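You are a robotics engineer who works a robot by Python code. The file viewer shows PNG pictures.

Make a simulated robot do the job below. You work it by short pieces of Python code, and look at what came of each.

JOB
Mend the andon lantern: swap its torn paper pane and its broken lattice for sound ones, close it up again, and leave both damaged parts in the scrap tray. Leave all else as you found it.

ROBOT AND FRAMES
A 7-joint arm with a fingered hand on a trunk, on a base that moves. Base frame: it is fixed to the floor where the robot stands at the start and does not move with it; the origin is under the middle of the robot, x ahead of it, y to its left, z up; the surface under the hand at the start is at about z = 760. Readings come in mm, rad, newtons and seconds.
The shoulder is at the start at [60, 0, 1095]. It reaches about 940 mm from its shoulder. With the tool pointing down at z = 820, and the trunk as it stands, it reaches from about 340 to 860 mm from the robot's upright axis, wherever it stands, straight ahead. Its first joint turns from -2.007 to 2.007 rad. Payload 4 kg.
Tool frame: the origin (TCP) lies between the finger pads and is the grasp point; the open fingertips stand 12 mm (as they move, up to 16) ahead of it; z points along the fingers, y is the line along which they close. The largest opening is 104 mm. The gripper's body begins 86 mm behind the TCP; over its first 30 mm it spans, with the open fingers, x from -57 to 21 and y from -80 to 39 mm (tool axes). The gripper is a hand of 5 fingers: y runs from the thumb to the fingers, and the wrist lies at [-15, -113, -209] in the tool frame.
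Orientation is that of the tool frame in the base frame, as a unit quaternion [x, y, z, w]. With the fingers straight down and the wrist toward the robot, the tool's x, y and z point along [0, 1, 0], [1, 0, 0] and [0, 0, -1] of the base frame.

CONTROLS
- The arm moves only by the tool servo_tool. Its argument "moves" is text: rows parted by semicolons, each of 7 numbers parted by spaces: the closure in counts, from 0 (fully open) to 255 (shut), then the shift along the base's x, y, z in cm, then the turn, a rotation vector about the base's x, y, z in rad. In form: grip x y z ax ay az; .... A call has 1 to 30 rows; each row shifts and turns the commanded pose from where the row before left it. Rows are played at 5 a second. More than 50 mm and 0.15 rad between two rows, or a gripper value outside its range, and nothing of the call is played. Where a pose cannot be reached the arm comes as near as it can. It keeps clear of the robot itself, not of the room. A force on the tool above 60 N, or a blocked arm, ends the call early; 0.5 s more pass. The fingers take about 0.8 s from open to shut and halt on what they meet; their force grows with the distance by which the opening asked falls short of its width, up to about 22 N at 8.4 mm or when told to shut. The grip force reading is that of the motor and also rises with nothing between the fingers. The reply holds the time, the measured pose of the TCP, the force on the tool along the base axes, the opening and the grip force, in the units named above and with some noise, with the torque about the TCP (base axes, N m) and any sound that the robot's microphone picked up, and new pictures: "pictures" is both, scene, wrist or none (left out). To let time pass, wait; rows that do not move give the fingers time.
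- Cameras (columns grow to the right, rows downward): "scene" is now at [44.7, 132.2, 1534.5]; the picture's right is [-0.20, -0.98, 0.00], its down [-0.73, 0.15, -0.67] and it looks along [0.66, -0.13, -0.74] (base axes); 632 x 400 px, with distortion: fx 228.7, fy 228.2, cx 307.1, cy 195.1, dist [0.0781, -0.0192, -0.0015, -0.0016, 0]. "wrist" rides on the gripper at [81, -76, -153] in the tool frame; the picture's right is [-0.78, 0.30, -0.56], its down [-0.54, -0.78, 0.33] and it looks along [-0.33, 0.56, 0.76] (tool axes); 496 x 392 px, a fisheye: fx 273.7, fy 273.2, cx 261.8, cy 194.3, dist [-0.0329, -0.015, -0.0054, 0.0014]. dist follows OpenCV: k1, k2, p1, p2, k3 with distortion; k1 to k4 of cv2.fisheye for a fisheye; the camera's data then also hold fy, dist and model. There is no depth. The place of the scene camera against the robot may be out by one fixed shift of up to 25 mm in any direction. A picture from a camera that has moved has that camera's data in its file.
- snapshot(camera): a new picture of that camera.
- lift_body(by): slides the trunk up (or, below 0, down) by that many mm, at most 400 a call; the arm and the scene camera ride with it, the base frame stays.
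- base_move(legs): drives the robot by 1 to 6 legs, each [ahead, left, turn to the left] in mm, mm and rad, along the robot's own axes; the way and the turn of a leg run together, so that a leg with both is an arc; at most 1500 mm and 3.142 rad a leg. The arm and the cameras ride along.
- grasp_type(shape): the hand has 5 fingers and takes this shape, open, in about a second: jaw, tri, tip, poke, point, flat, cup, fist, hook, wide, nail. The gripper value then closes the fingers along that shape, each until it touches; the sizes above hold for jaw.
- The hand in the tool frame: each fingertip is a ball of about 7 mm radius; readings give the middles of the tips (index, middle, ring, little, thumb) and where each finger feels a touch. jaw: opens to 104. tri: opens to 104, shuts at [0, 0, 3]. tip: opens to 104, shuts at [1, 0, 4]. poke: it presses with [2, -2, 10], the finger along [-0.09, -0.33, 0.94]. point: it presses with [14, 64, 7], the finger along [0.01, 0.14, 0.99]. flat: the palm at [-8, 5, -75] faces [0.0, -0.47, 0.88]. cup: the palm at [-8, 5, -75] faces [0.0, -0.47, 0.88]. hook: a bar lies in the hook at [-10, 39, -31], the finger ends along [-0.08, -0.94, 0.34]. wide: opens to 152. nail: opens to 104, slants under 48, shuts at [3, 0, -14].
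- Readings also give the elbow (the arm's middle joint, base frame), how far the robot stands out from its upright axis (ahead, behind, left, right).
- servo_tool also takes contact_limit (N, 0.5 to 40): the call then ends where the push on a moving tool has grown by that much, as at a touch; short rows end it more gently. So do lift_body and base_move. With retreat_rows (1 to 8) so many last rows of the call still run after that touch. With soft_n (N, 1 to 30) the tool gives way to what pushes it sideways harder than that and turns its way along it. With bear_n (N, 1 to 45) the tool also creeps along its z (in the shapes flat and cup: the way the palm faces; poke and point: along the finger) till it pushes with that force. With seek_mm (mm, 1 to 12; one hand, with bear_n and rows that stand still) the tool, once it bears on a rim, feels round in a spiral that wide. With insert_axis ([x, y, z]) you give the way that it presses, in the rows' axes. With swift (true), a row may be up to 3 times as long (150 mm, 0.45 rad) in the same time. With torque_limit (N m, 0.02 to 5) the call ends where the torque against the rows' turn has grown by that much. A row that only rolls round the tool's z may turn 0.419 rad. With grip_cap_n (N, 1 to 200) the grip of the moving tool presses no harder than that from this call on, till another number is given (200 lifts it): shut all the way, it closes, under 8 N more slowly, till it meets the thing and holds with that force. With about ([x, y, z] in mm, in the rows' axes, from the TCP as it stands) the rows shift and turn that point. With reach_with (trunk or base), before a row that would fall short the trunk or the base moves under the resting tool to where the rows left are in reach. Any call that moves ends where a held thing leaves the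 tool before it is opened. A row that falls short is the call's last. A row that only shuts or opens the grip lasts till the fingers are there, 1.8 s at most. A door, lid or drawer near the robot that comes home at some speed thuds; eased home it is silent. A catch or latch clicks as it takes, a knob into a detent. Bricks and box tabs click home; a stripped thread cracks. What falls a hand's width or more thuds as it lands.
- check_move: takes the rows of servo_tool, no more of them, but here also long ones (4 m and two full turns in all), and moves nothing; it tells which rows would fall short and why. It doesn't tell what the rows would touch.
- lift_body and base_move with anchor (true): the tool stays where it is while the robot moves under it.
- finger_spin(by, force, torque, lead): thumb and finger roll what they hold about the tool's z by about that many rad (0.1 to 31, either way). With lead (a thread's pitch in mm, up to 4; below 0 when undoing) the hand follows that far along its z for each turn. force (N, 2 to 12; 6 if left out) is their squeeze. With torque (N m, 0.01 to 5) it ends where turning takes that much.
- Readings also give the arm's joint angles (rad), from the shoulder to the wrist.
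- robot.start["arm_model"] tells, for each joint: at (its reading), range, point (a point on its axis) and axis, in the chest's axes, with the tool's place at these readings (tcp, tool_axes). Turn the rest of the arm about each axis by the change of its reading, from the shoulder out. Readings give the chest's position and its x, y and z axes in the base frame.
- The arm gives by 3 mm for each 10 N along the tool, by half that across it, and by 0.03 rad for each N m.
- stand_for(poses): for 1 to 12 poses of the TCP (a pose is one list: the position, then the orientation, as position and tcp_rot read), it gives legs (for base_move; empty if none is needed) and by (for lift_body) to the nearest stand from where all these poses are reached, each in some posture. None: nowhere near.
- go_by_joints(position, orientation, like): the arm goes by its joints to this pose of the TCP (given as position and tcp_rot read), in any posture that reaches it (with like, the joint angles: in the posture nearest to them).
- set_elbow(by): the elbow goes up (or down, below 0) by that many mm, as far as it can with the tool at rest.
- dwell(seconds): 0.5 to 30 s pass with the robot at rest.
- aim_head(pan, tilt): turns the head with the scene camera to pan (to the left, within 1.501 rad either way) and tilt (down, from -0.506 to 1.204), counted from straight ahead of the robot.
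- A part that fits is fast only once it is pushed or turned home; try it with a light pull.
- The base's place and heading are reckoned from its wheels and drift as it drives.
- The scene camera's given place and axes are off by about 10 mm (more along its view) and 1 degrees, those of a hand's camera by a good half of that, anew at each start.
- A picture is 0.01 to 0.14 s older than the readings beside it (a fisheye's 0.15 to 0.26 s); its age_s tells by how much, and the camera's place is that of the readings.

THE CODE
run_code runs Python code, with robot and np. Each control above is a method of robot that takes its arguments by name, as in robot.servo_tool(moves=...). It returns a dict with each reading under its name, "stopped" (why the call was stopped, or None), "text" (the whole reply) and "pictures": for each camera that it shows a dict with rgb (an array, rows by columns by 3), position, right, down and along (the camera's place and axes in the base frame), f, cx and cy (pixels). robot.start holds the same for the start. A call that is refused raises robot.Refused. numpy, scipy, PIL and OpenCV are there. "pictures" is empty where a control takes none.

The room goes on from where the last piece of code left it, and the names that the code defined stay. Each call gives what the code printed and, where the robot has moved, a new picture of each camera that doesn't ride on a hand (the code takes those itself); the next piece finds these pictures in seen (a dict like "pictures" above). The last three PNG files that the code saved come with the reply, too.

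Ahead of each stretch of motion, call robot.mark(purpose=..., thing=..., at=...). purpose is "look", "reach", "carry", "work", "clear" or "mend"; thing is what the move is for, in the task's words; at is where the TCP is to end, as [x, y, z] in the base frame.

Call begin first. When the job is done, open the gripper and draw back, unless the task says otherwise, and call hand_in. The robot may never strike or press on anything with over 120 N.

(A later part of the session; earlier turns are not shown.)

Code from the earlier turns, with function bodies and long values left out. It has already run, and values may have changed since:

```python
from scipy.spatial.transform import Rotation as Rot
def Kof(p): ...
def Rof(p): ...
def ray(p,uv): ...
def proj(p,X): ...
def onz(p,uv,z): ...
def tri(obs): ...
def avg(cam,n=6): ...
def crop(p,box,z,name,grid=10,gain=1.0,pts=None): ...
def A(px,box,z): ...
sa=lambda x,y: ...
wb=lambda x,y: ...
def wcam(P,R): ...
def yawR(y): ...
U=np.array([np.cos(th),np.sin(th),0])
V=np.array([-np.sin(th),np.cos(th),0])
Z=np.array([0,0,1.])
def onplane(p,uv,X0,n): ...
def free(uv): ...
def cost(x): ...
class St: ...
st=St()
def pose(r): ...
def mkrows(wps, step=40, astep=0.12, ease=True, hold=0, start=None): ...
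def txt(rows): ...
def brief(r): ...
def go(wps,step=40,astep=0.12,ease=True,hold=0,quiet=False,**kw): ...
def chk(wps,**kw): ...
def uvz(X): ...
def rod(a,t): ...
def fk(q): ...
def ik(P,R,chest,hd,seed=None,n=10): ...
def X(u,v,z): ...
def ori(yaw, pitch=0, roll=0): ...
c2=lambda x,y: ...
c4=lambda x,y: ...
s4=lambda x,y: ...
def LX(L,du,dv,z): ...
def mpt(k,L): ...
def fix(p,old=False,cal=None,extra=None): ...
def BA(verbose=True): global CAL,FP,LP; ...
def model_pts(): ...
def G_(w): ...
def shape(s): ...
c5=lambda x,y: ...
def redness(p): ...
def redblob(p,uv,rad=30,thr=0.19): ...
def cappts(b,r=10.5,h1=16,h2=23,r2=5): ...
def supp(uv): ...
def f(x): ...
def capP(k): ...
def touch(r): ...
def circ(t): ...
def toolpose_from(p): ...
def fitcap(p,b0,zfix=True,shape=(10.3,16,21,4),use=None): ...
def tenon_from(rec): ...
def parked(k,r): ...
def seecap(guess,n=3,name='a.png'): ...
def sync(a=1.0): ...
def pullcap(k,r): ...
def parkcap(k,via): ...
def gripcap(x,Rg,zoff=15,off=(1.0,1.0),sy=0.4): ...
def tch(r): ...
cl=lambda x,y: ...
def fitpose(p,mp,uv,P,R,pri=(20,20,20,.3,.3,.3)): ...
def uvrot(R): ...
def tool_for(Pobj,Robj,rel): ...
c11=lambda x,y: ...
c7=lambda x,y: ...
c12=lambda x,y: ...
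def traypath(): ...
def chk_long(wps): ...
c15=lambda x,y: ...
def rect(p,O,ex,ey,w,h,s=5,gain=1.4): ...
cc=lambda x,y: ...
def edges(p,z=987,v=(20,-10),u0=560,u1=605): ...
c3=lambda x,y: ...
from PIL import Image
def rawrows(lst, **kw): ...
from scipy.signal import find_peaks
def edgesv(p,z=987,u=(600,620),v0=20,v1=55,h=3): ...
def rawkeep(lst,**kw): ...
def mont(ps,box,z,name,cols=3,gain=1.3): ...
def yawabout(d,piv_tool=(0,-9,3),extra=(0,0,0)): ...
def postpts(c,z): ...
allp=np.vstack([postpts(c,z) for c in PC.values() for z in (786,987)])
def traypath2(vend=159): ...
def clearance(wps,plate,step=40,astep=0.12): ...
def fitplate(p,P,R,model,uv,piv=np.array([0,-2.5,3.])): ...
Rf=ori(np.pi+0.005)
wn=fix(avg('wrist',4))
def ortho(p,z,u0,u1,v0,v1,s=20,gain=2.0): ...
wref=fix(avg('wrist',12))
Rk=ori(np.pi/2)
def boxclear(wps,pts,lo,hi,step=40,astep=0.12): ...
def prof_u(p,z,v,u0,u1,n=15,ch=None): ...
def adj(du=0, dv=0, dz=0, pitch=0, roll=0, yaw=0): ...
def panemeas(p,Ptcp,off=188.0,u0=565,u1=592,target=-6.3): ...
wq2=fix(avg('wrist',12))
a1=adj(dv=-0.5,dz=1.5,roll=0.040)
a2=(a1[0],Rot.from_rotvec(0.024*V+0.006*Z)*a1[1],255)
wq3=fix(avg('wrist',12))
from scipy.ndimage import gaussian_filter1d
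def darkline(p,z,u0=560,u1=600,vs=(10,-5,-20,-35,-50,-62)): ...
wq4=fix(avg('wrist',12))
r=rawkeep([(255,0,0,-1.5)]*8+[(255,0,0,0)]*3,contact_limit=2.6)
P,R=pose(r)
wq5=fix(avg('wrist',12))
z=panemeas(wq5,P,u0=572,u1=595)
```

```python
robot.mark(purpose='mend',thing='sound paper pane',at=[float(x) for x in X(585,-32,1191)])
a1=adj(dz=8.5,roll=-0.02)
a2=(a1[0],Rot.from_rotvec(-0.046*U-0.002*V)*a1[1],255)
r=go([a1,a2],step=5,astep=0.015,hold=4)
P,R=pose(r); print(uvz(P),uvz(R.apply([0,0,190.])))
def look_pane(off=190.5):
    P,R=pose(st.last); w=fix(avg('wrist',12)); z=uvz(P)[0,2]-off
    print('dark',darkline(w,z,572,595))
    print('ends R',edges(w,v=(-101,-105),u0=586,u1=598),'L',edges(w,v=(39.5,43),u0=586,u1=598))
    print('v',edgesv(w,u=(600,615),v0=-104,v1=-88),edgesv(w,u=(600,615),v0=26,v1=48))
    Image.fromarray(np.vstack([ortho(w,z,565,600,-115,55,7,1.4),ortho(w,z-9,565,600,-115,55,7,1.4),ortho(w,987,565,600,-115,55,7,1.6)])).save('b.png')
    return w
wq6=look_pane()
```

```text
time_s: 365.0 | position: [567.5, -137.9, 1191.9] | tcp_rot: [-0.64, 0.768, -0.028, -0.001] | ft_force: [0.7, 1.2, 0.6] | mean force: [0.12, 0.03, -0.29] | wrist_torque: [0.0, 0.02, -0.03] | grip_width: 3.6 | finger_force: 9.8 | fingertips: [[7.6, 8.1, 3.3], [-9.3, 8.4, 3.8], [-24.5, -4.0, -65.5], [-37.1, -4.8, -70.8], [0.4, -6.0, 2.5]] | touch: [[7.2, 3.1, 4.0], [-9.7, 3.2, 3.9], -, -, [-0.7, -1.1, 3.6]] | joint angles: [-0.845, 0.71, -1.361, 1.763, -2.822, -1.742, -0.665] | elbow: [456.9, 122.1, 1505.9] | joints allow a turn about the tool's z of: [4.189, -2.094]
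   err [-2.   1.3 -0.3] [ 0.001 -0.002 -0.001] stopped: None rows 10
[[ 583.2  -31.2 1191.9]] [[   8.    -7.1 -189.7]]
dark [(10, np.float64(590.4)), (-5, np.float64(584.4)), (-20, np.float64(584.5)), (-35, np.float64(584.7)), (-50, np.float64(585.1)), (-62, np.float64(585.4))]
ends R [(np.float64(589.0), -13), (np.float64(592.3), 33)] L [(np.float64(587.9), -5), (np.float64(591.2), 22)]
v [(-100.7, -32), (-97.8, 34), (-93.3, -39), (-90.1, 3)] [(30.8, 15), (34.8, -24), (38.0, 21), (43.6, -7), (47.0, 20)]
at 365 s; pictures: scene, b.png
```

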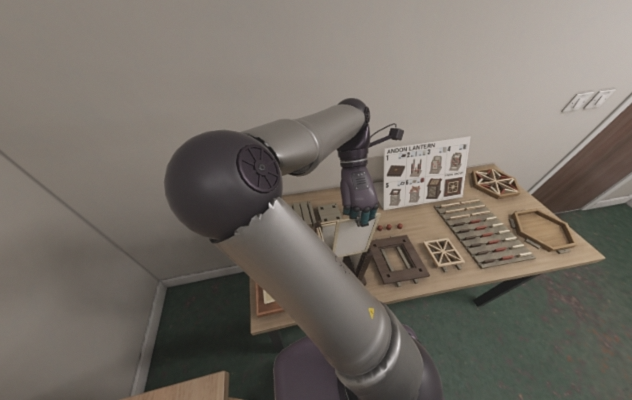

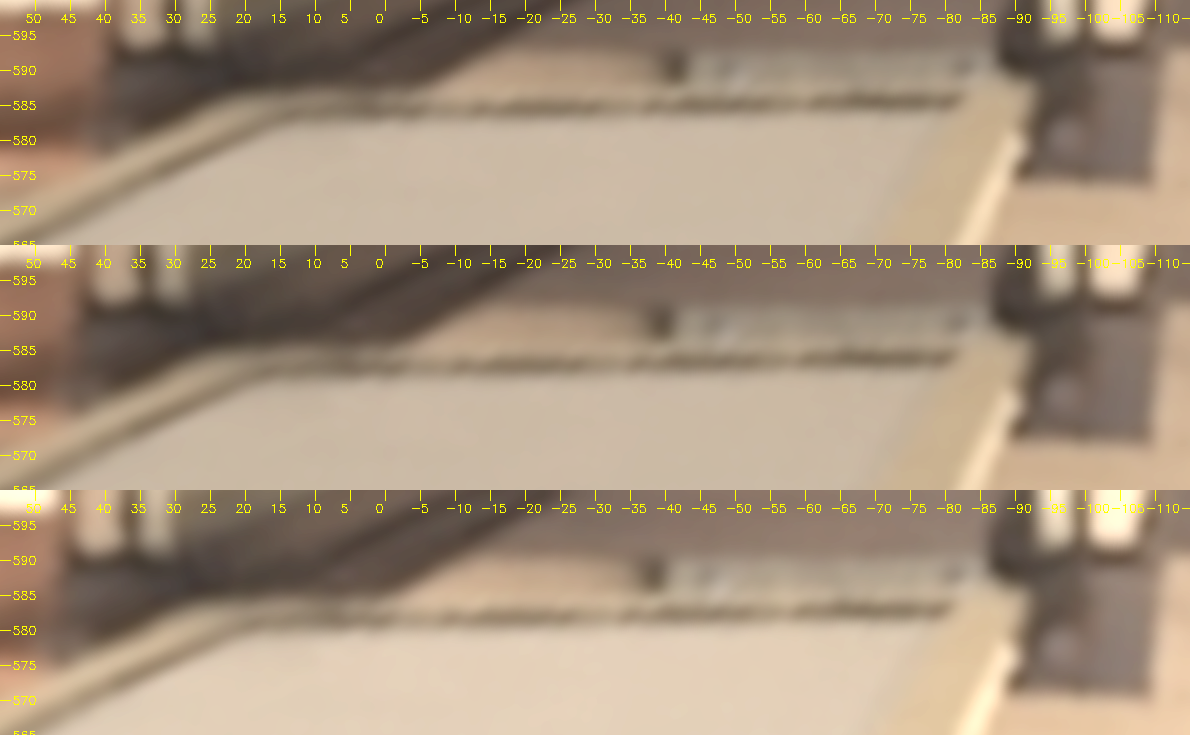

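```python
r=go([adj(dv=0.8,dz=-3.0,roll=0.006)],step=1.5,astep=0.015,hold=3,ease=False,quiet=True)
P,R=pose(r); print(uvz(P),uvz(R.apply([0,0,190.])))
wq7=look_pane()
```

```text
err [-1.7  0.4  0.5] [-0.008 -0.    -0.001] stopped: None rows 6
[[ 583.6  -31.2 1189.7]] [[   8.    -7.6 -189.7]]
dark [(10, nan), (-5, nan), (-20, np.float64(586.8)), (-35, np.float64(587.1)), (-50, np.float64(587.3)), (-62, np.float64(587.5))]
ends R [(np.float64(589.7), -11), (np.float64(592.9), 28)] L [(np.float64(588.7), -4), (np.float64(592.4), 20)]
v [(-100.5, -35), (-97.8, 38), (-93.2, -39)] [(30.7, 16), (34.8, -25), (37.9, 22), (43.4, -8), (46.8, 21)]
at 366 s; pictures: scene, b.png
```

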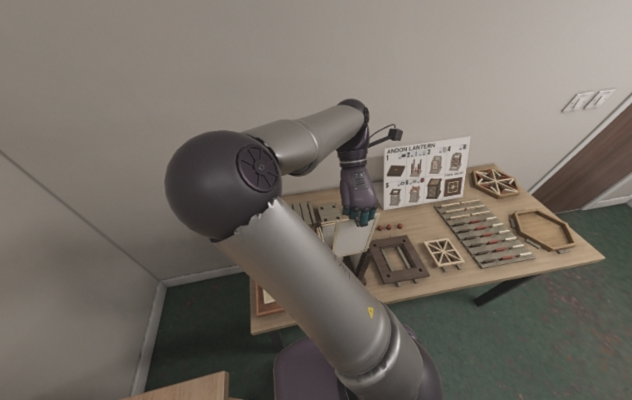

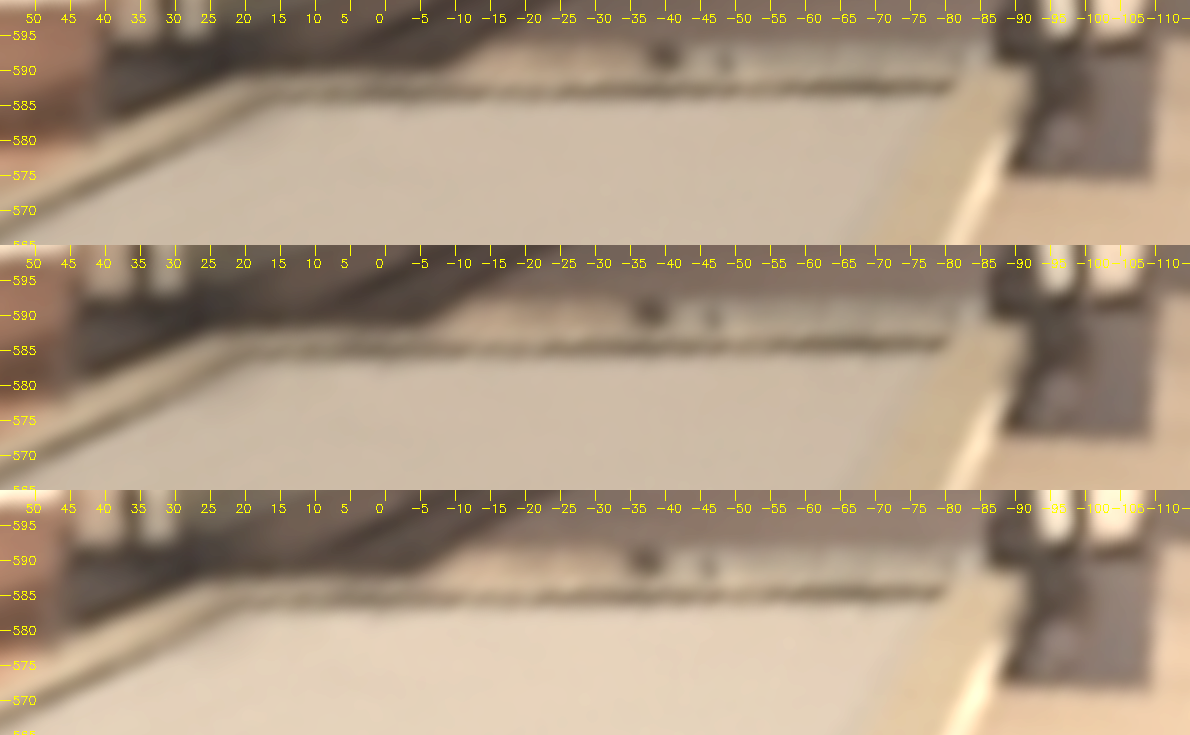

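```python
r=go([adj(dv=0.5,dz=-0.7,roll=0.006,pitch=-0.002)],step=1.5,astep=0.015,hold=3,ease=False,quiet=True)
P,R=pose(r); print(uvz(P),uvz(R.apply([0,0,190.])))
wq8=look_pane()
```

```text
err [-1.6  0.7  1.7] [0.002 0.005 0.002] stopped: None rows 4
[[ 583.6  -30.4 1190.2]] [[   6.4   -4.8 -189.8]]
dark [(10, nan), (-5, np.float64(584.5)), (-20, np.float64(584.6)), (-35, np.float64(584.9)), (-50, np.float64(585.1)), (-62, np.float64(585.3))]
ends R [(np.float64(588.8), -14), (np.float64(591.8), 35)] L [(np.float64(588.2), -5), (np.float64(591.6), 21)]
v [(-99.9, -31), (-97.1, 34), (-92.6, -42), (-89.4, 4)] [(31.3, 16), (35.4, -26), (38.5, 21), (46.2, 16)]
at 367 s; pictures: scene, b.png
```

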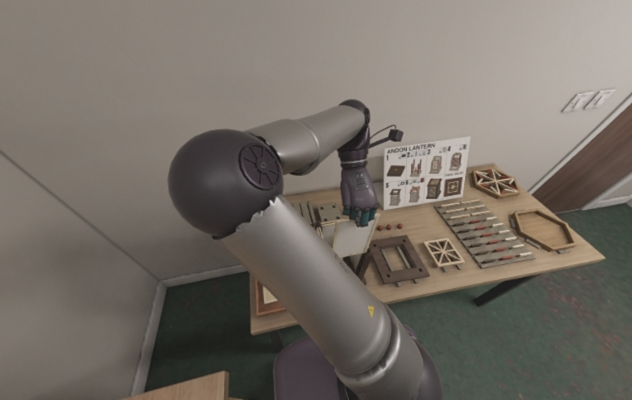

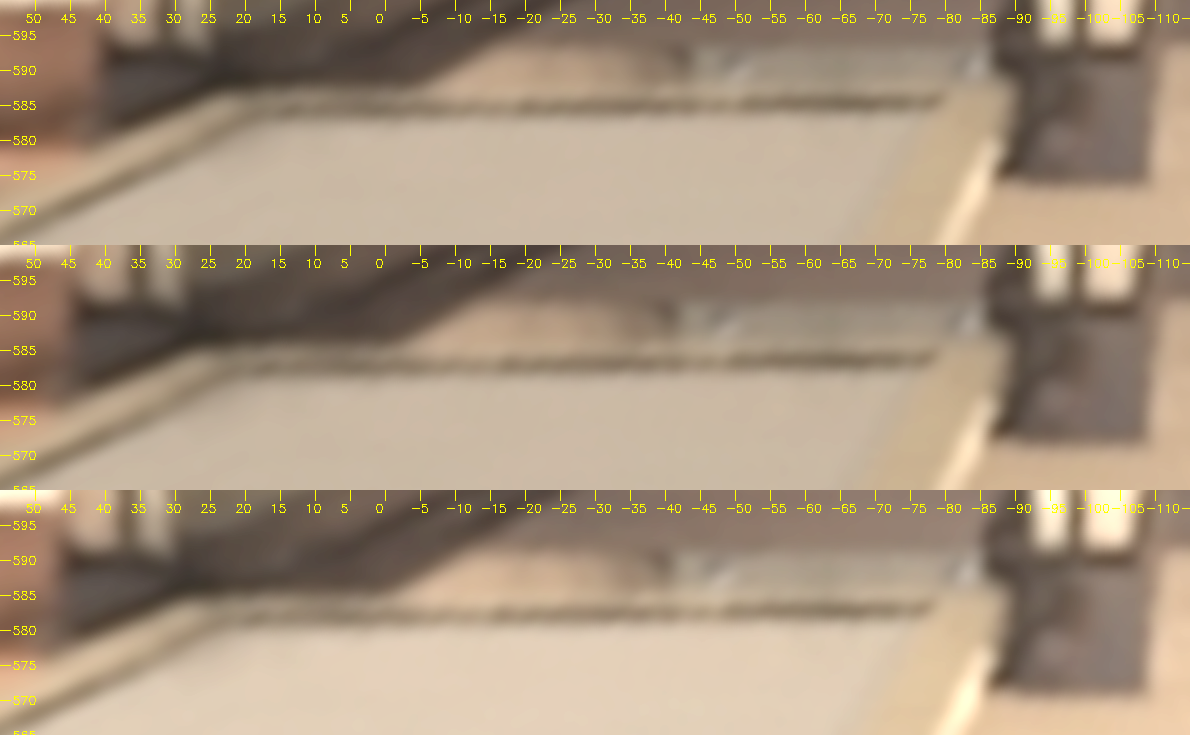

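```python
robot.mark(purpose='work',thing='sound paper pane',at=[float(x) for x in X(583.5,-30.5,987)])
r=rawkeep([(255,0.1,0,-1.3)]*5+[(255,0,0,0)]*3)
P,R=pose(r); print(uvz(P),uvz(R.apply([0,0,190.])))
wq9=look_pane()
mont([wq8,wq9],(130,200,300,315),4,'a.png',cols=2)
```

```text
t 369.6 uvz [[ 584.2  -30.2 1183.4]] F [[-0.   1.2  4.1]] mean [[-0.1  1.5  4.6]] w 4.3 f 10.2 stop None
  tips [[8.0, 7.2, 3.3], [-9.3, 8.4, 3.8], [-24.5, -4.0, -65.5], [-37.1, -4.8, -70.8], [0.1, -5.9, 1.8]] touch [[8.3, 3.8, 2.6], [-9.1, 3.1, 4.4], None, None, [0.1, 0.1, 2.7]]
[[ 584.2  -30.2 1183.4]] [[   5.9   -4.8 -189.8]]
dark [(10, nan), (-5, np.float64(584.6)), (-20, np.float64(584.6)), (-35, np.float64(585.2)), (-50, np.float64(585.6)), (-62, np.float64(586.1))]
ends R [(np.float64(592.1), 9)] L [(np.float64(587.8), -4), (np.float64(591.3), 19)]
v [(-103.2, -40)] [(31.4, 18), (35.5, -26), (38.6, 23), (46.0, 17)]
at 370 s; pictures: scene, b.png, a.png
```

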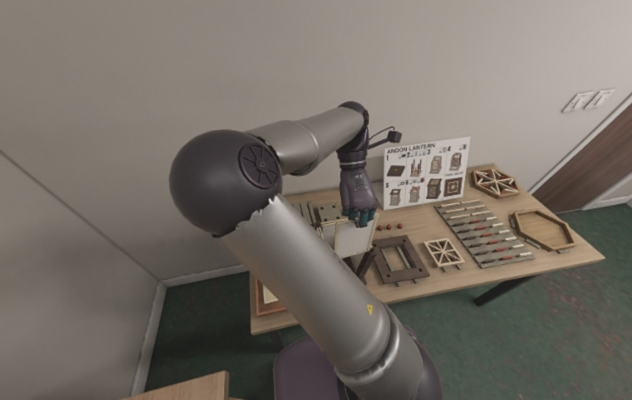

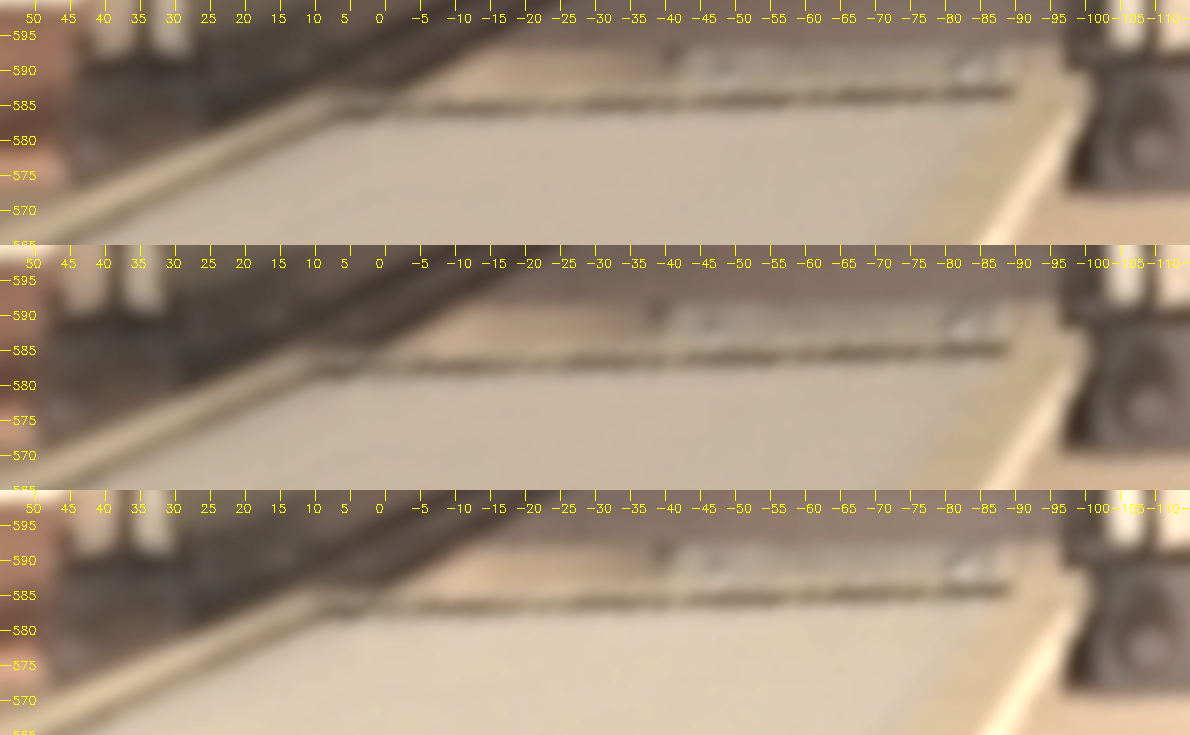

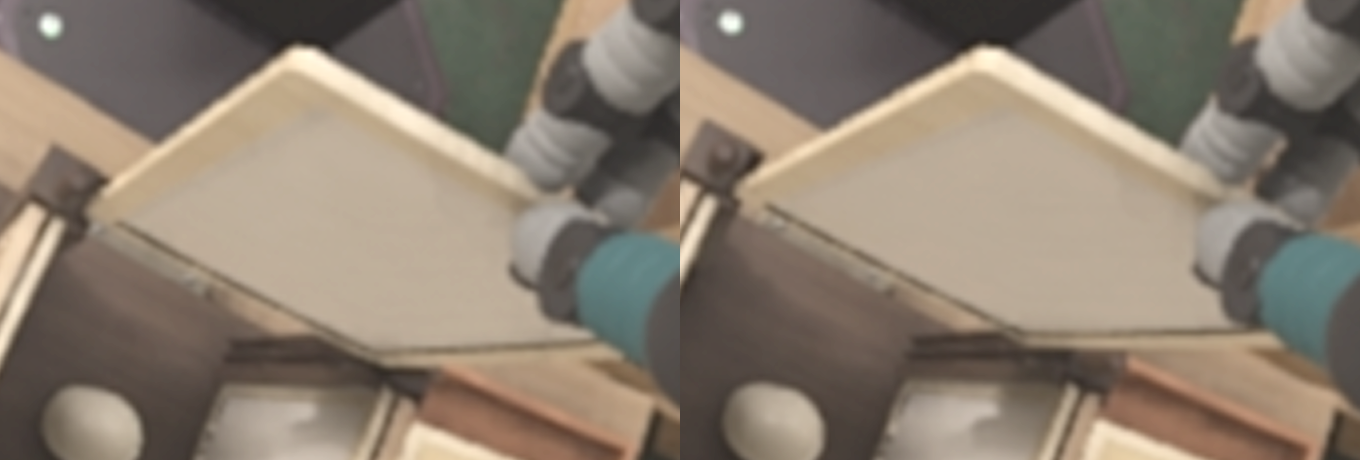

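```python
robot.mark(purpose='mend',thing='sound paper pane',at=[float(x) for x in X(584,-24,1187.5)])
r=go([adj(dz=3.6,dv=1.0),adj(dz=4.0,dv=6.0,yaw=-0.022)],step=2.5,astep=0.015,hold=3,ease=False,quiet=True,grip_cap_n=17)
P,R=pose(r); print(uvz(P),uvz(R.apply([0,0,190.])),r.get('mean force'),r['finger_force'],r.get('touch'))
wq10=look_pane()
mont([wq9,wq10],(130,200,300,315),4,'a.png',cols=2)
```

```text
err [-1.3  0.8 -0.8] [-0.002  0.006  0.002] stopped: None rows 7
[[ 584.4  -24.2 1185.2]] [[   6.1   -5.7 -189.8]] [-0.16, 0.07, -0.12] 17.6 [[7.0, 2.8, 3.0], [-8.3, 3.1, 4.4], None, None, [1.6, -1.2, 3.7]]
dark [(10, nan), (-5, np.float64(590.1)), (-20, np.float64(589.0)), (-35, np.float64(588.2)), (-50, np.float64(587.4)), (-62, np.float64(586.7))]
ends R [(np.float64(588.8), -15), (np.float64(591.9), 33)] L [(np.float64(590.9), 17)]
v [(-100.5, -36), (-97.9, 40), (-93.4, -40), (-90.0, 3)] [(31.6, 17), (35.8, -25), (38.8, 23), (44.4, -8), (47.5, 20)]
at 371 s; pictures: scene, b.png, a.png
```

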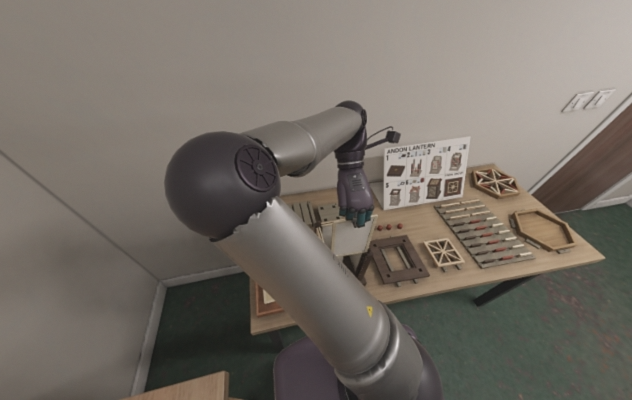

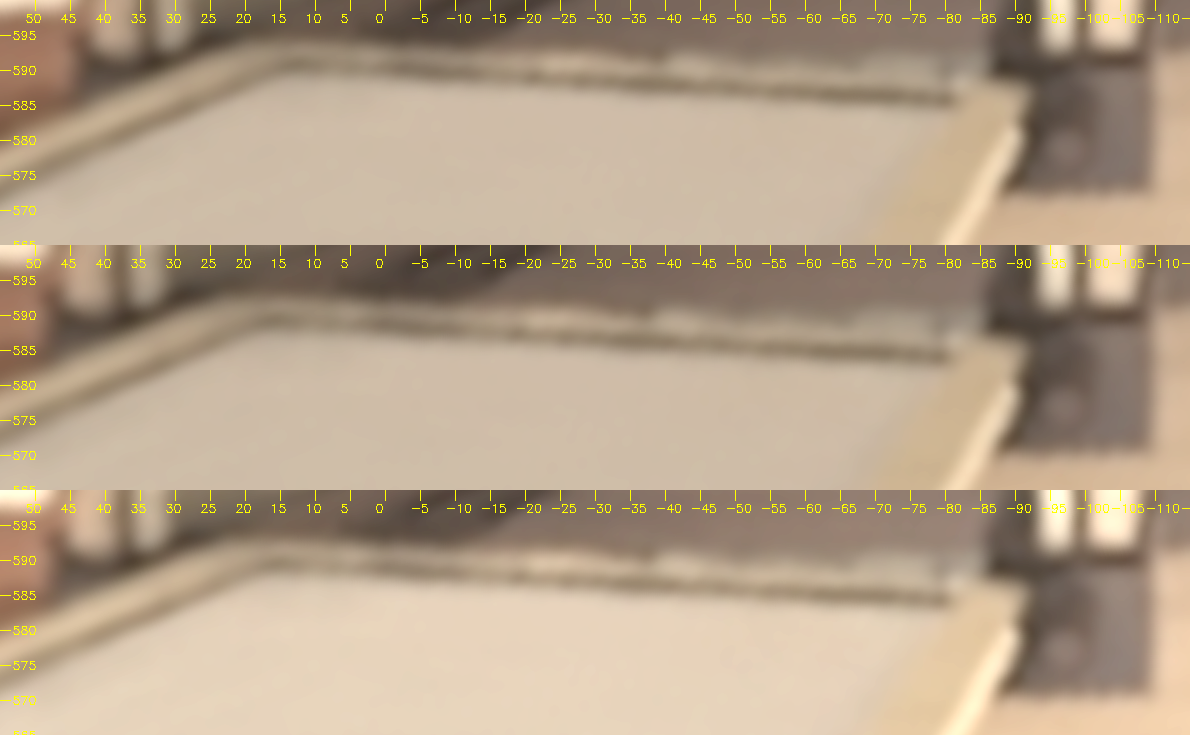

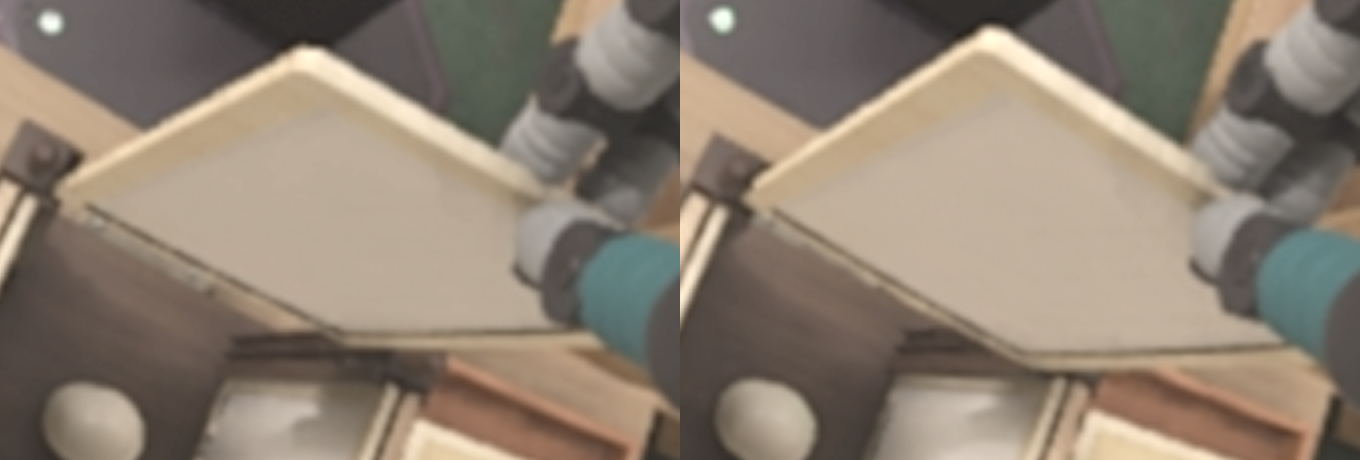

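```python
r=go([adj(dz=0.8,yaw=0.051,pitch=-0.017)],step=2.5,astep=0.02,hold=3,ease=False,quiet=True)
P,R=pose(r); print(uvz(P),uvz(R.apply([0,0,190.])),r.get('mean force'),r['finger_force'])
wq11=look_pane()
```

```text
err [-0.4  0.   0.8] [-0.006  0.     0.001] stopped: None rows 6
[[ 585.5  -24.8 1187.6]] [[   4.4   -6.  -189.9]] [0.09, -0.35, -0.41] 16.9
dark [(10, nan), (-5, np.float64(587.4)), (-20, np.float64(587.2)), (-35, np.float64(587.3)), (-50, np.float64(587.1)), (-62, np.float64(587.2))]
ends R [(np.float64(588.7), -16), (np.float64(591.8), 33)] L [(np.float64(588.2), -4), (np.float64(591.7), 18)]
v [(-99.3, -36), (-96.8, 40), (-92.2, -41), (-88.7, 3)] [(33.2, 16), (37.2, -25), (40.4, 23), (46.6, -9)]
at 372 s; pictures: scene, b.png
```

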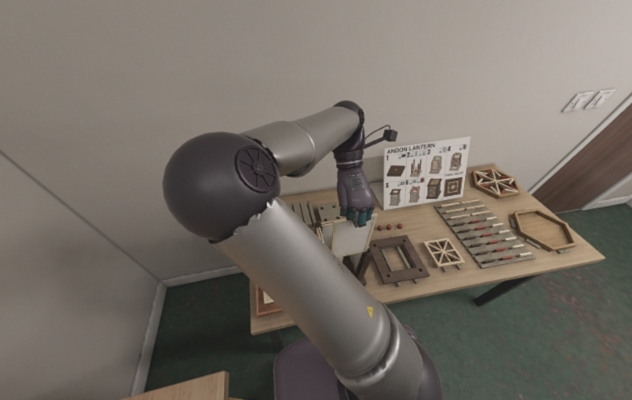

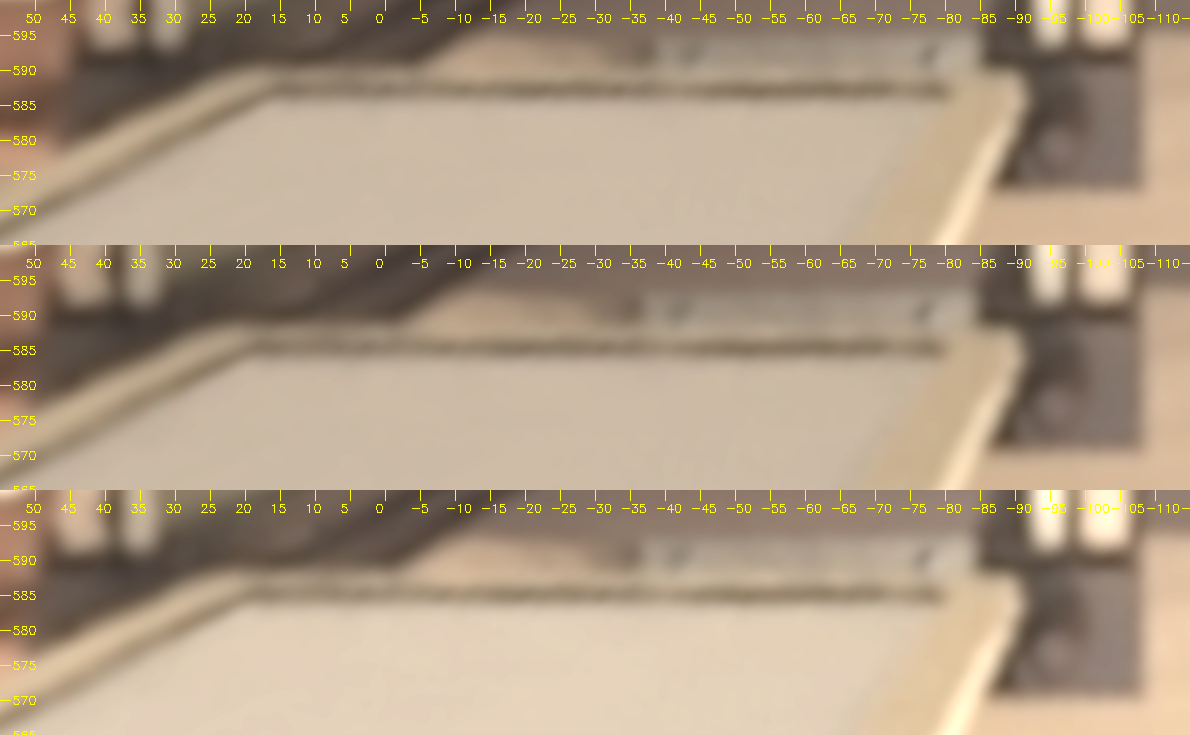

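```python
robot.mark(purpose='work',thing='sound paper pane',at=[float(x) for x in X(583.5,-13,1185)])
a1=adj(du=-1.5,dv=6,dz=-2.5,roll=-0.033,yaw=-0.008)
a2=(a1[0]+6.2*V,a1[1],255)
r=go([a1,a2],step=2.5,astep=0.015,hold=3,ease=False,quiet=True)
P,R=pose(r); print(uvz(P),uvz(R.apply([0,0,190.])),r.get('mean force'),r['finger_force'])
wq12=look_pane()
```

```text
err [-0.2 -0.1 -0.1] [-0.003  0.006 -0.002] stopped: None rows 9
[[ 584.2  -12.7 1184.2]] [[   3.1  -11.8 -189.6]] [0.04, -0.04, -0.46] 17.3
dark [(10, nan), (-5, np.float64(585.9)), (-20, np.float64(585.8)), (-35, np.float64(585.8)), (-50, np.float64(585.8)), (-62, np.float64(585.8))]
ends R [(np.float64(589.1), -14), (np.float64(592.2), 31)] L [(np.float64(588.6), -5), (np.float64(592.1), 20)]
v [(-100.9, -42), (-98.4, 47), (-93.9, -43)] [(31.4, 11), (35.6, -24), (38.4, 21), (45.0, -16)]
at 374 s; pictures: scene, b.png
```

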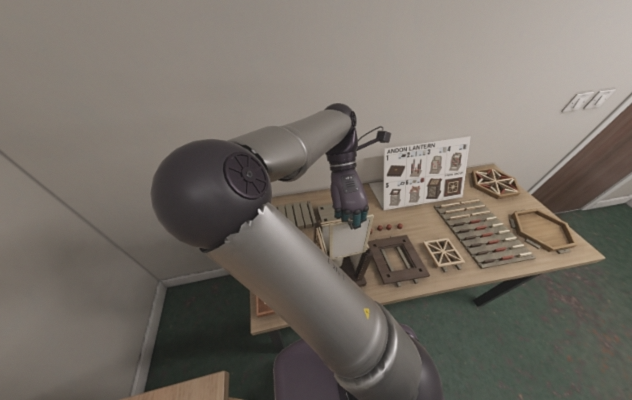

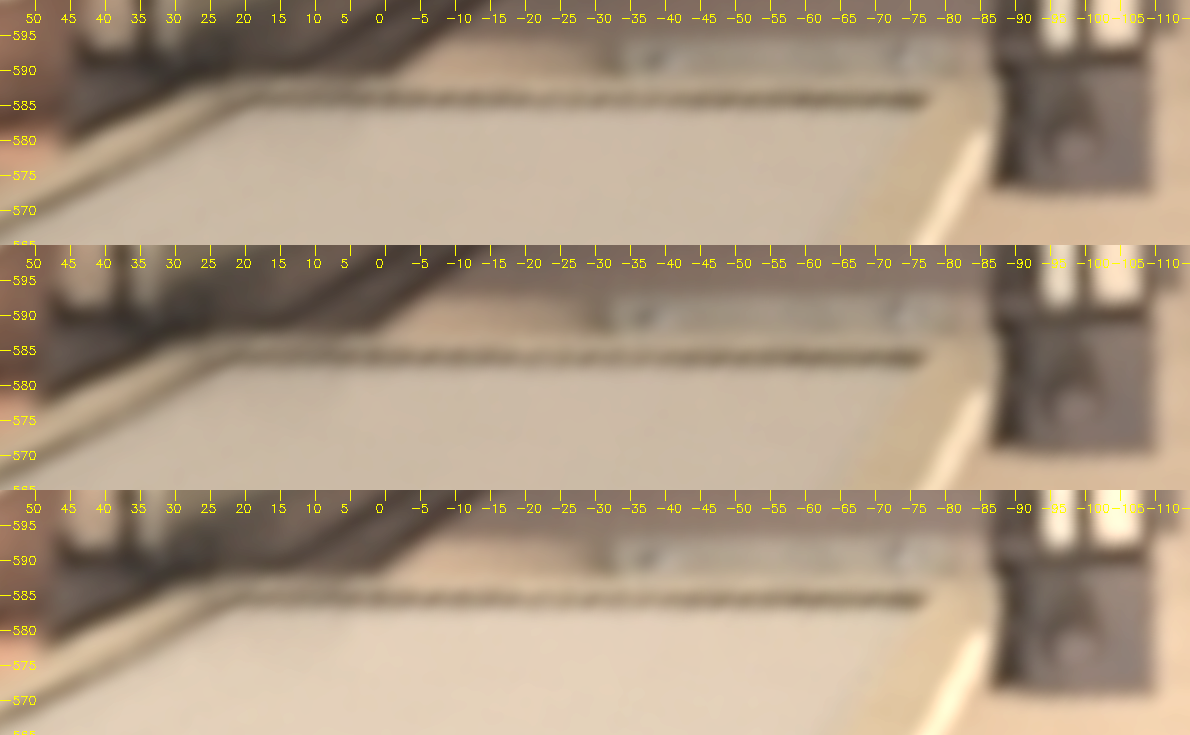

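```python
a1=adj(dv=3.8,yaw=-0.012,pitch=-0.0035)
a2=(a1[0]-17.6*V-8.5*Z,Rot.from_rotvec(0.0915*U)*a1[1],255)
r=go([a1],step=2,astep=0.015,hold=1,ease=False,quiet=True)
r=go([a2],step=3,astep=0.015,hold=3,ease=False,quiet=True,contact_limit=2.6)
P,R=pose(r); print(uvz(P),uvz(R.apply([0,0,190.])),r.get('mean force'),r['finger_force'])
wq13=look_pane()
```

```text
err [-1.   0.9  0.9] [-0.001  0.006  0.005] stopped: None rows 3
   err [-1.   2.4  0. ] [-0.005 -0.001 -0.   ] stopped: None rows 10
[[ 583.   -24.2 1175.8]] [[   3.8    5.2 -189.9]] [-0.01, -0.09, -0.41] 17.0
dark [(10, np.float64(591.9)), (-5, np.float64(586.3)), (-20, np.float64(586.2)), (-35, np.float64(586.4)), (-50, np.float64(586.5)), (-62, np.float64(586.6))]
ends R [(np.float64(589.2), -16), (np.float64(592.1), 35)] L [(np.float64(592.0), 13), (np.float64(595.2), 4)]
v [(-100.5, -39), (-98.0, 44), (-93.5, -46), (-90.4, 6)] [(38.4, 15), (42.5, -24), (45.6, 23)]
at 377 s; pictures: scene, b.png
```

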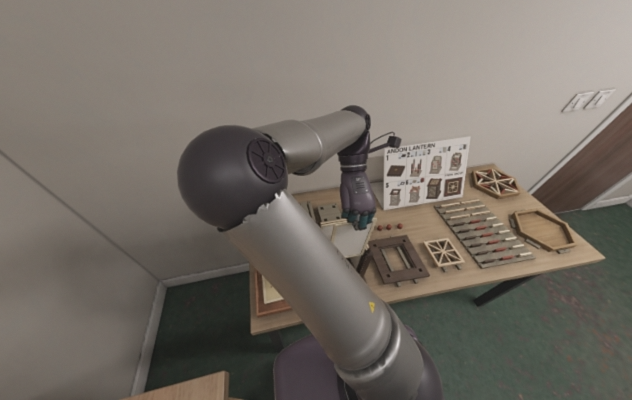

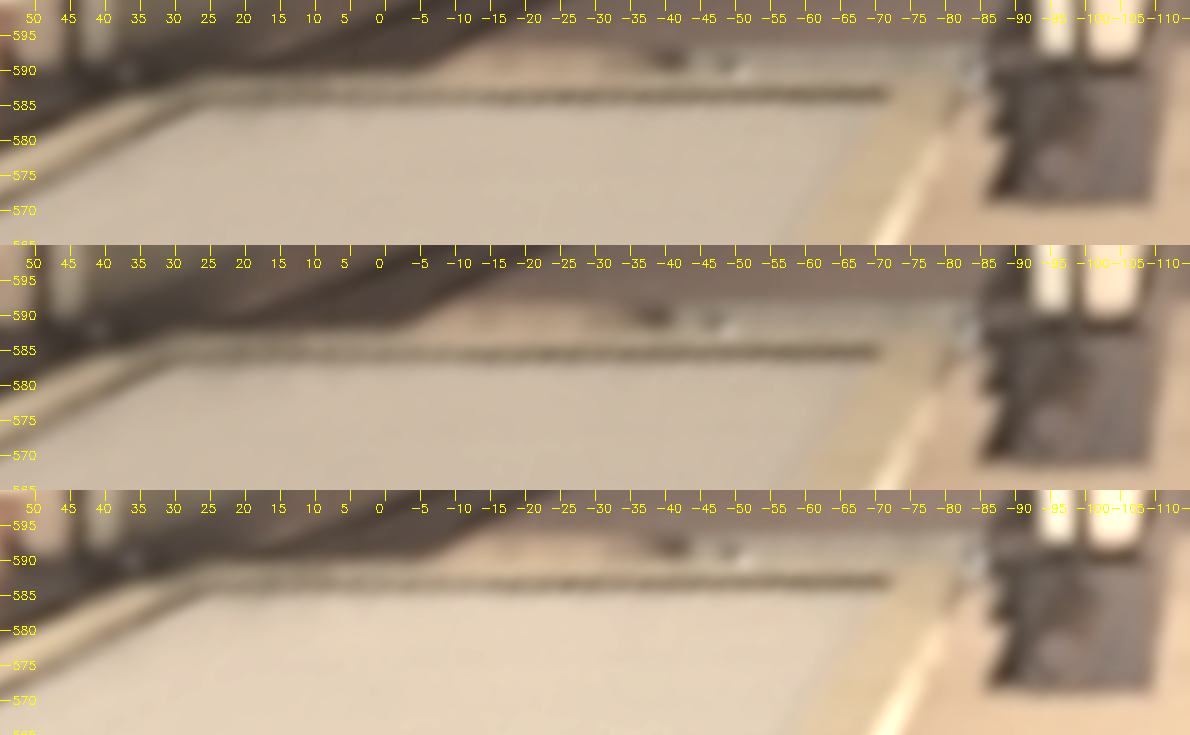

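```python
a1=adj(du=-0.8,pitch=-0.003,dv=-1.5)
a2=(a1[0]-6.5*V-1.0*Z,a1[1],255)
r=go([a1,a2],step=2,astep=0.015,hold=3,ease=False,quiet=True)
P,R=pose(r); print(uvz(P),uvz(R.apply([0,0,190.])),r.get('mean force'),r['finger_force'])
wq14=look_pane()
```

```text
err [0.4 0.9 0.4] [-0.002  0.004  0.   ] stopped: None rows 8
[[ 583.8  -33.4 1175.2]] [[   2.1    5.6 -189.9]] [0.07, 0.3, -0.17] 17.1
dark [(10, np.float64(591.7)), (-5, nan), (-20, np.float64(585.7)), (-35, np.float64(585.7)), (-50, np.float64(585.4)), (-62, np.float64(585.4))]
ends R [(np.float64(588.5), -14), (np.float64(591.6), 34)] L [(np.float64(591.0), 16)]
v [(-100.2, -28), (-97.6, 30), (-93.2, -39), (-90.2, 4)] [(31.8, 13), (36.1, -22), (39.0, 22), (44.9, 11)]
at 379 s; pictures: scene, b.png
```

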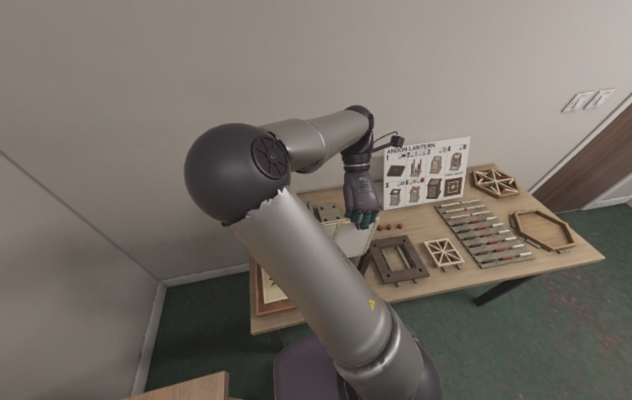

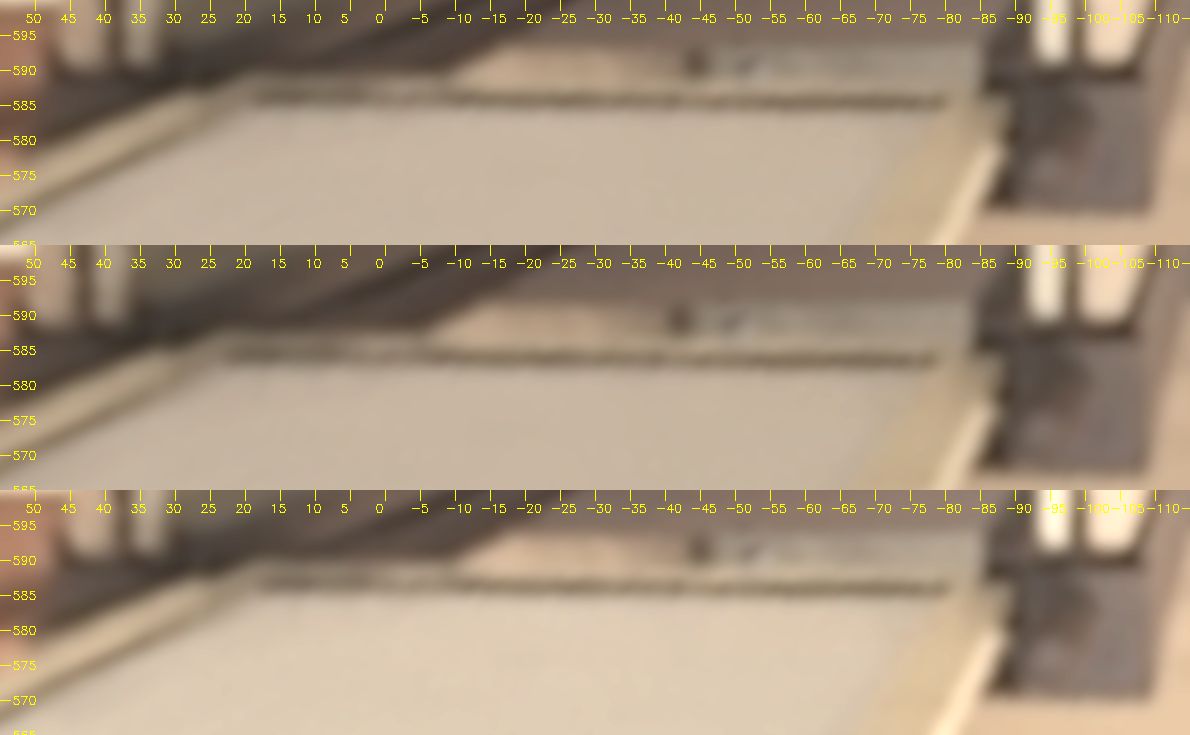

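```python
Pn_=uvz(st.P)[0]; print(Pn_)
r=go([(X(583.6,-32.0,1140),Rot.from_rotvec(-0.008*U)*st.R,255),(X(583.6,-31.5,996),Rot.from_rotvec(-0.010*U)*st.R,255)],step=15,hold=2,contact_limit=3.2)
P,R=pose(r); print(uvz(P),r.get('mean force'))
wq15=fix(avg('wrist',6))
crop(wq15,(100,130,400,350),3.6,'a.png',gain=1.5,pts=allp)
```

```text
[ 583.6  -34.4 1174.8]
time_s: 387.0 | position: [565.4, -137.7, 998.7] | tcp_rot: [-0.645, 0.764, 0.002, 0.015] | ft_force: [-0.3, 0.1, -0.9] | mean force: [-0.32, -0.81, 0.82] | wrist_torque: [-0.01, 0.01, -0.02] | grip_width: 0.0 | finger_force: 15.4 | fingertips: [[8.9, 4.9, 3.7], [-8.9, 4.0, 4.3], [-24.7, -7.3, -55.7], [-35.0, -8.2, -62.7], [0.9, -4.2, 3.0]] | joint angles: [-0.614, 1.042, -1.018, 1.864, -2.519, -1.388, -0.773] | elbow: [552.9, 108.3, 1414.1] | joints allow a turn about the tool's z of: [6.283, -2.443] | stopped in row 15: the held thing left the tool; the commanded pose is now the measured one
   err [-2.4  0.6  2.7] [ 0.003 -0.002  0.003] stopped: stopped in row 15: the held thing left the tool; the commanded pose is now the measured one rows 15
[[581.1 -31.3 998.7]] [-0.32, -0.81, 0.82]
at 387 s; pictures: scene, a.png
```

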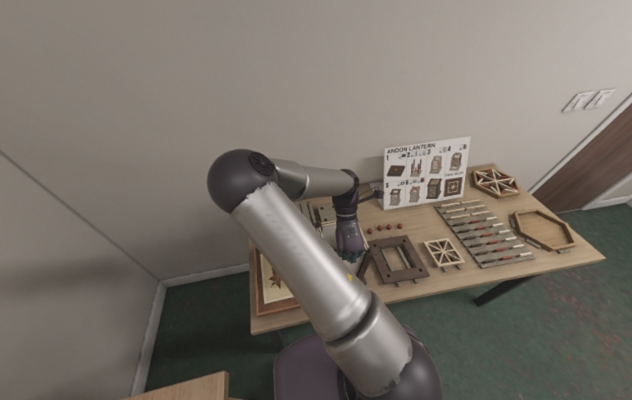

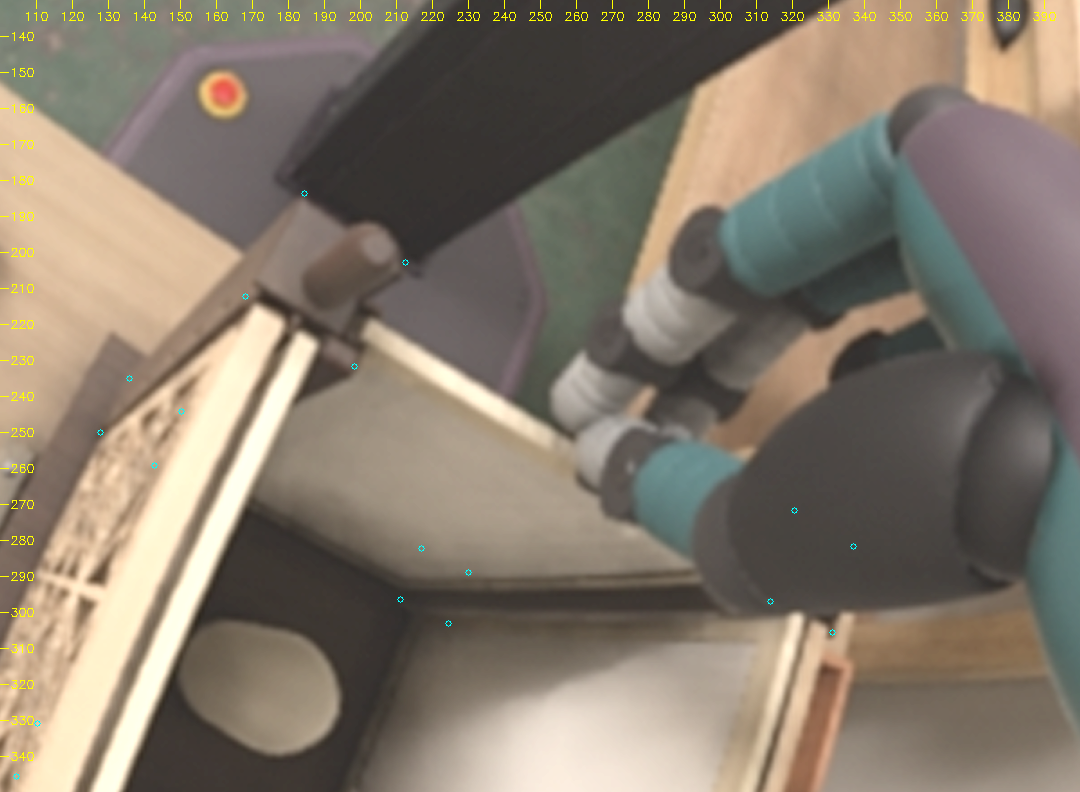

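```python
print([l for l in st.last['text'].split('\n') if any(k in l for k in ('sound','hear','thud','click','crack','tear','micro'))])
print(edges(wq15,v=(-45,-75)),edges(wn,v=(-45,-75)))
Image.fromarray(np.hstack([ortho(wn,987,562,600,-112,-74,16,1.6),ortho(wq15,987,562,600,-112,-74,16,1.6)])).save('a.png')
path=[(X(590,-10,1035),ori(np.pi-0.1),G_(16)),(X(680,120,1075),ori(2.6),G_(18)),(X(830,225,1050),ori(1.85),G_(18)),(X(915,251,1010),Rk,G_(18)),(X(921.6,252.5,988),Rk,G_(18))]
chk_long(path+[(X(921.6,252.5,960),Rk,255)])
```

```text
[]
[(np.float64(581.2), 60), (np.float64(585.6), -37)] [(np.float64(581.9), 58), (np.float64(586.2), -38), (np.float64(589.6), -7)]
every row is in reach
fingertips at the last pose, as now bent (base frame): [[944.0, 84.0, 956.0], [962.0, 80.0, 956.0], [975.0, 66.0, 1016.0], [986.0, 63.0, 1023.0], [950.0, 74.0, 957.0]]
at 387 s; pictures: scene, a.png
```

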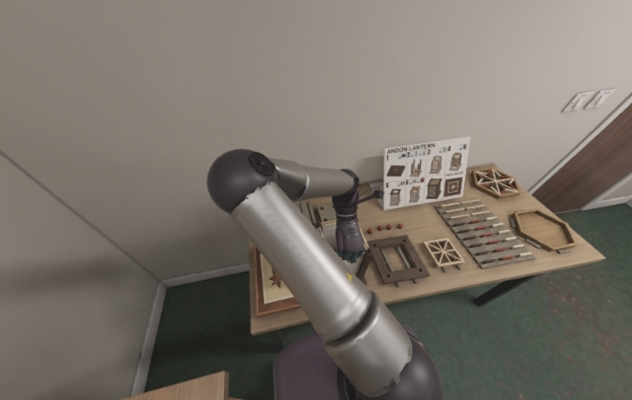

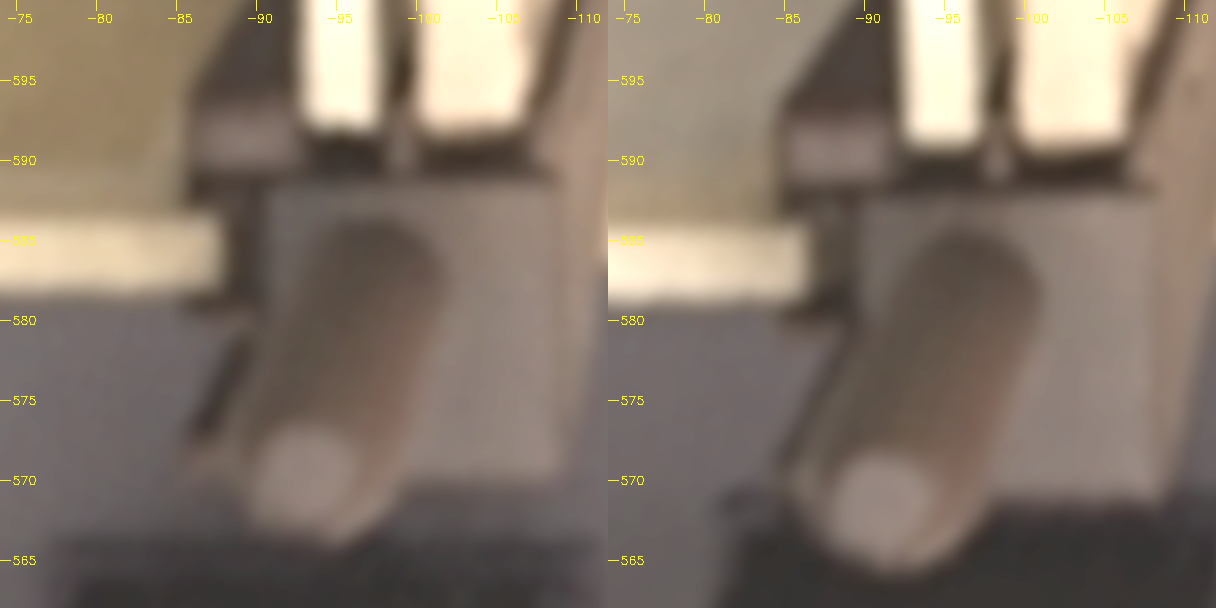

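```python
print(edgesv(wq15,u=(600,615),v0=26,v1=50),edgesv(wq15,u=(600,615),v0=-104,v1=-88))
robot.mark(purpose='reach',thing='sound lattice',at=[float(x) for x in X(921.6,253,958.5)])
path=[(X(584,-28,1030),Rf,G_(14)),(X(680,120,1075),ori(2.6),G_(18)),(X(830,225,1050),ori(1.85),G_(18)),(X(915,251,1010),Rk,G_(18)),(X(922,253,986),Rk,G_(18))]
r=go(path,hold=1)
P,R=pose(r); print(uvz(P))
wr1=fix(avg('wrist',6))
for z in (962,965,968): print(z,edgesv(wr1,z=z,u=(875,895),v0=240,v1=262),edgesv(wr1,z=z,u=(962,972),v0=240,v1=262))
Image.fromarray(ortho(wr1,965,855,990,235,270,7,1.3)).save('b.png')
crop(wr1,(130,130,400,360),4,'a.png',gain=1.3)
```

```text
[(33.2, 17), (37.7, -36), (40.4, 28), (47.0, -27)] [(-99.4, -72), (-96.9, 84), (-95.0, -3), (-92.5, -77), (-90.8, 8)]
time_s: 391.0 | position: [953.8, 78.8, 987.2] | tcp_rot: [0.095, 0.995, -0.001, -0.001] | ft_force: [0.8, 0.9, -0.2] | wrist_torque: [-0.01, 0.02, 0.01] | grip_width: 19.1 | finger_force: 0.0 | fingertips: [[9.6, 16.5, 4.0], [-9.3, 15.4, 4.2], [-24.6, -6.8, -54.9], [-35.0, -8.2, -62.7], [0.3, -16.8, 3.5]] | joint angles: [-0.38, 1.428, -0.848, 0.604, -1.613, -1.41, 1.358] | elbow: [618.4, 51.4, 1286.3] | joints allow a turn about the tool's z of: [1.571, -0.175]
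   err [ 1.  -0.3  1.2] [-0.002  0.002 -0.005] stopped: None rows 17
[[923.  252.9 987.2]]
962 [(241.7, 9), (243.5, -3), (245.1, 20), (247.0, -3), (250.3, 3), (255.2, -29)] [(258.7, 27)]
965 [(240.6, 9), (242.3, -4), (244.0, 22), (245.8, -4), (249.1, 3), (253.9, -29)] [(257.7, 26)]
968 [(241.2, -4), (242.8, 24), (244.7, -4), (247.9, 3), (252.6, -30)] [(256.6, 22), (261.2, 3)]
at 391 s; pictures: scene, b.png, a.png
```

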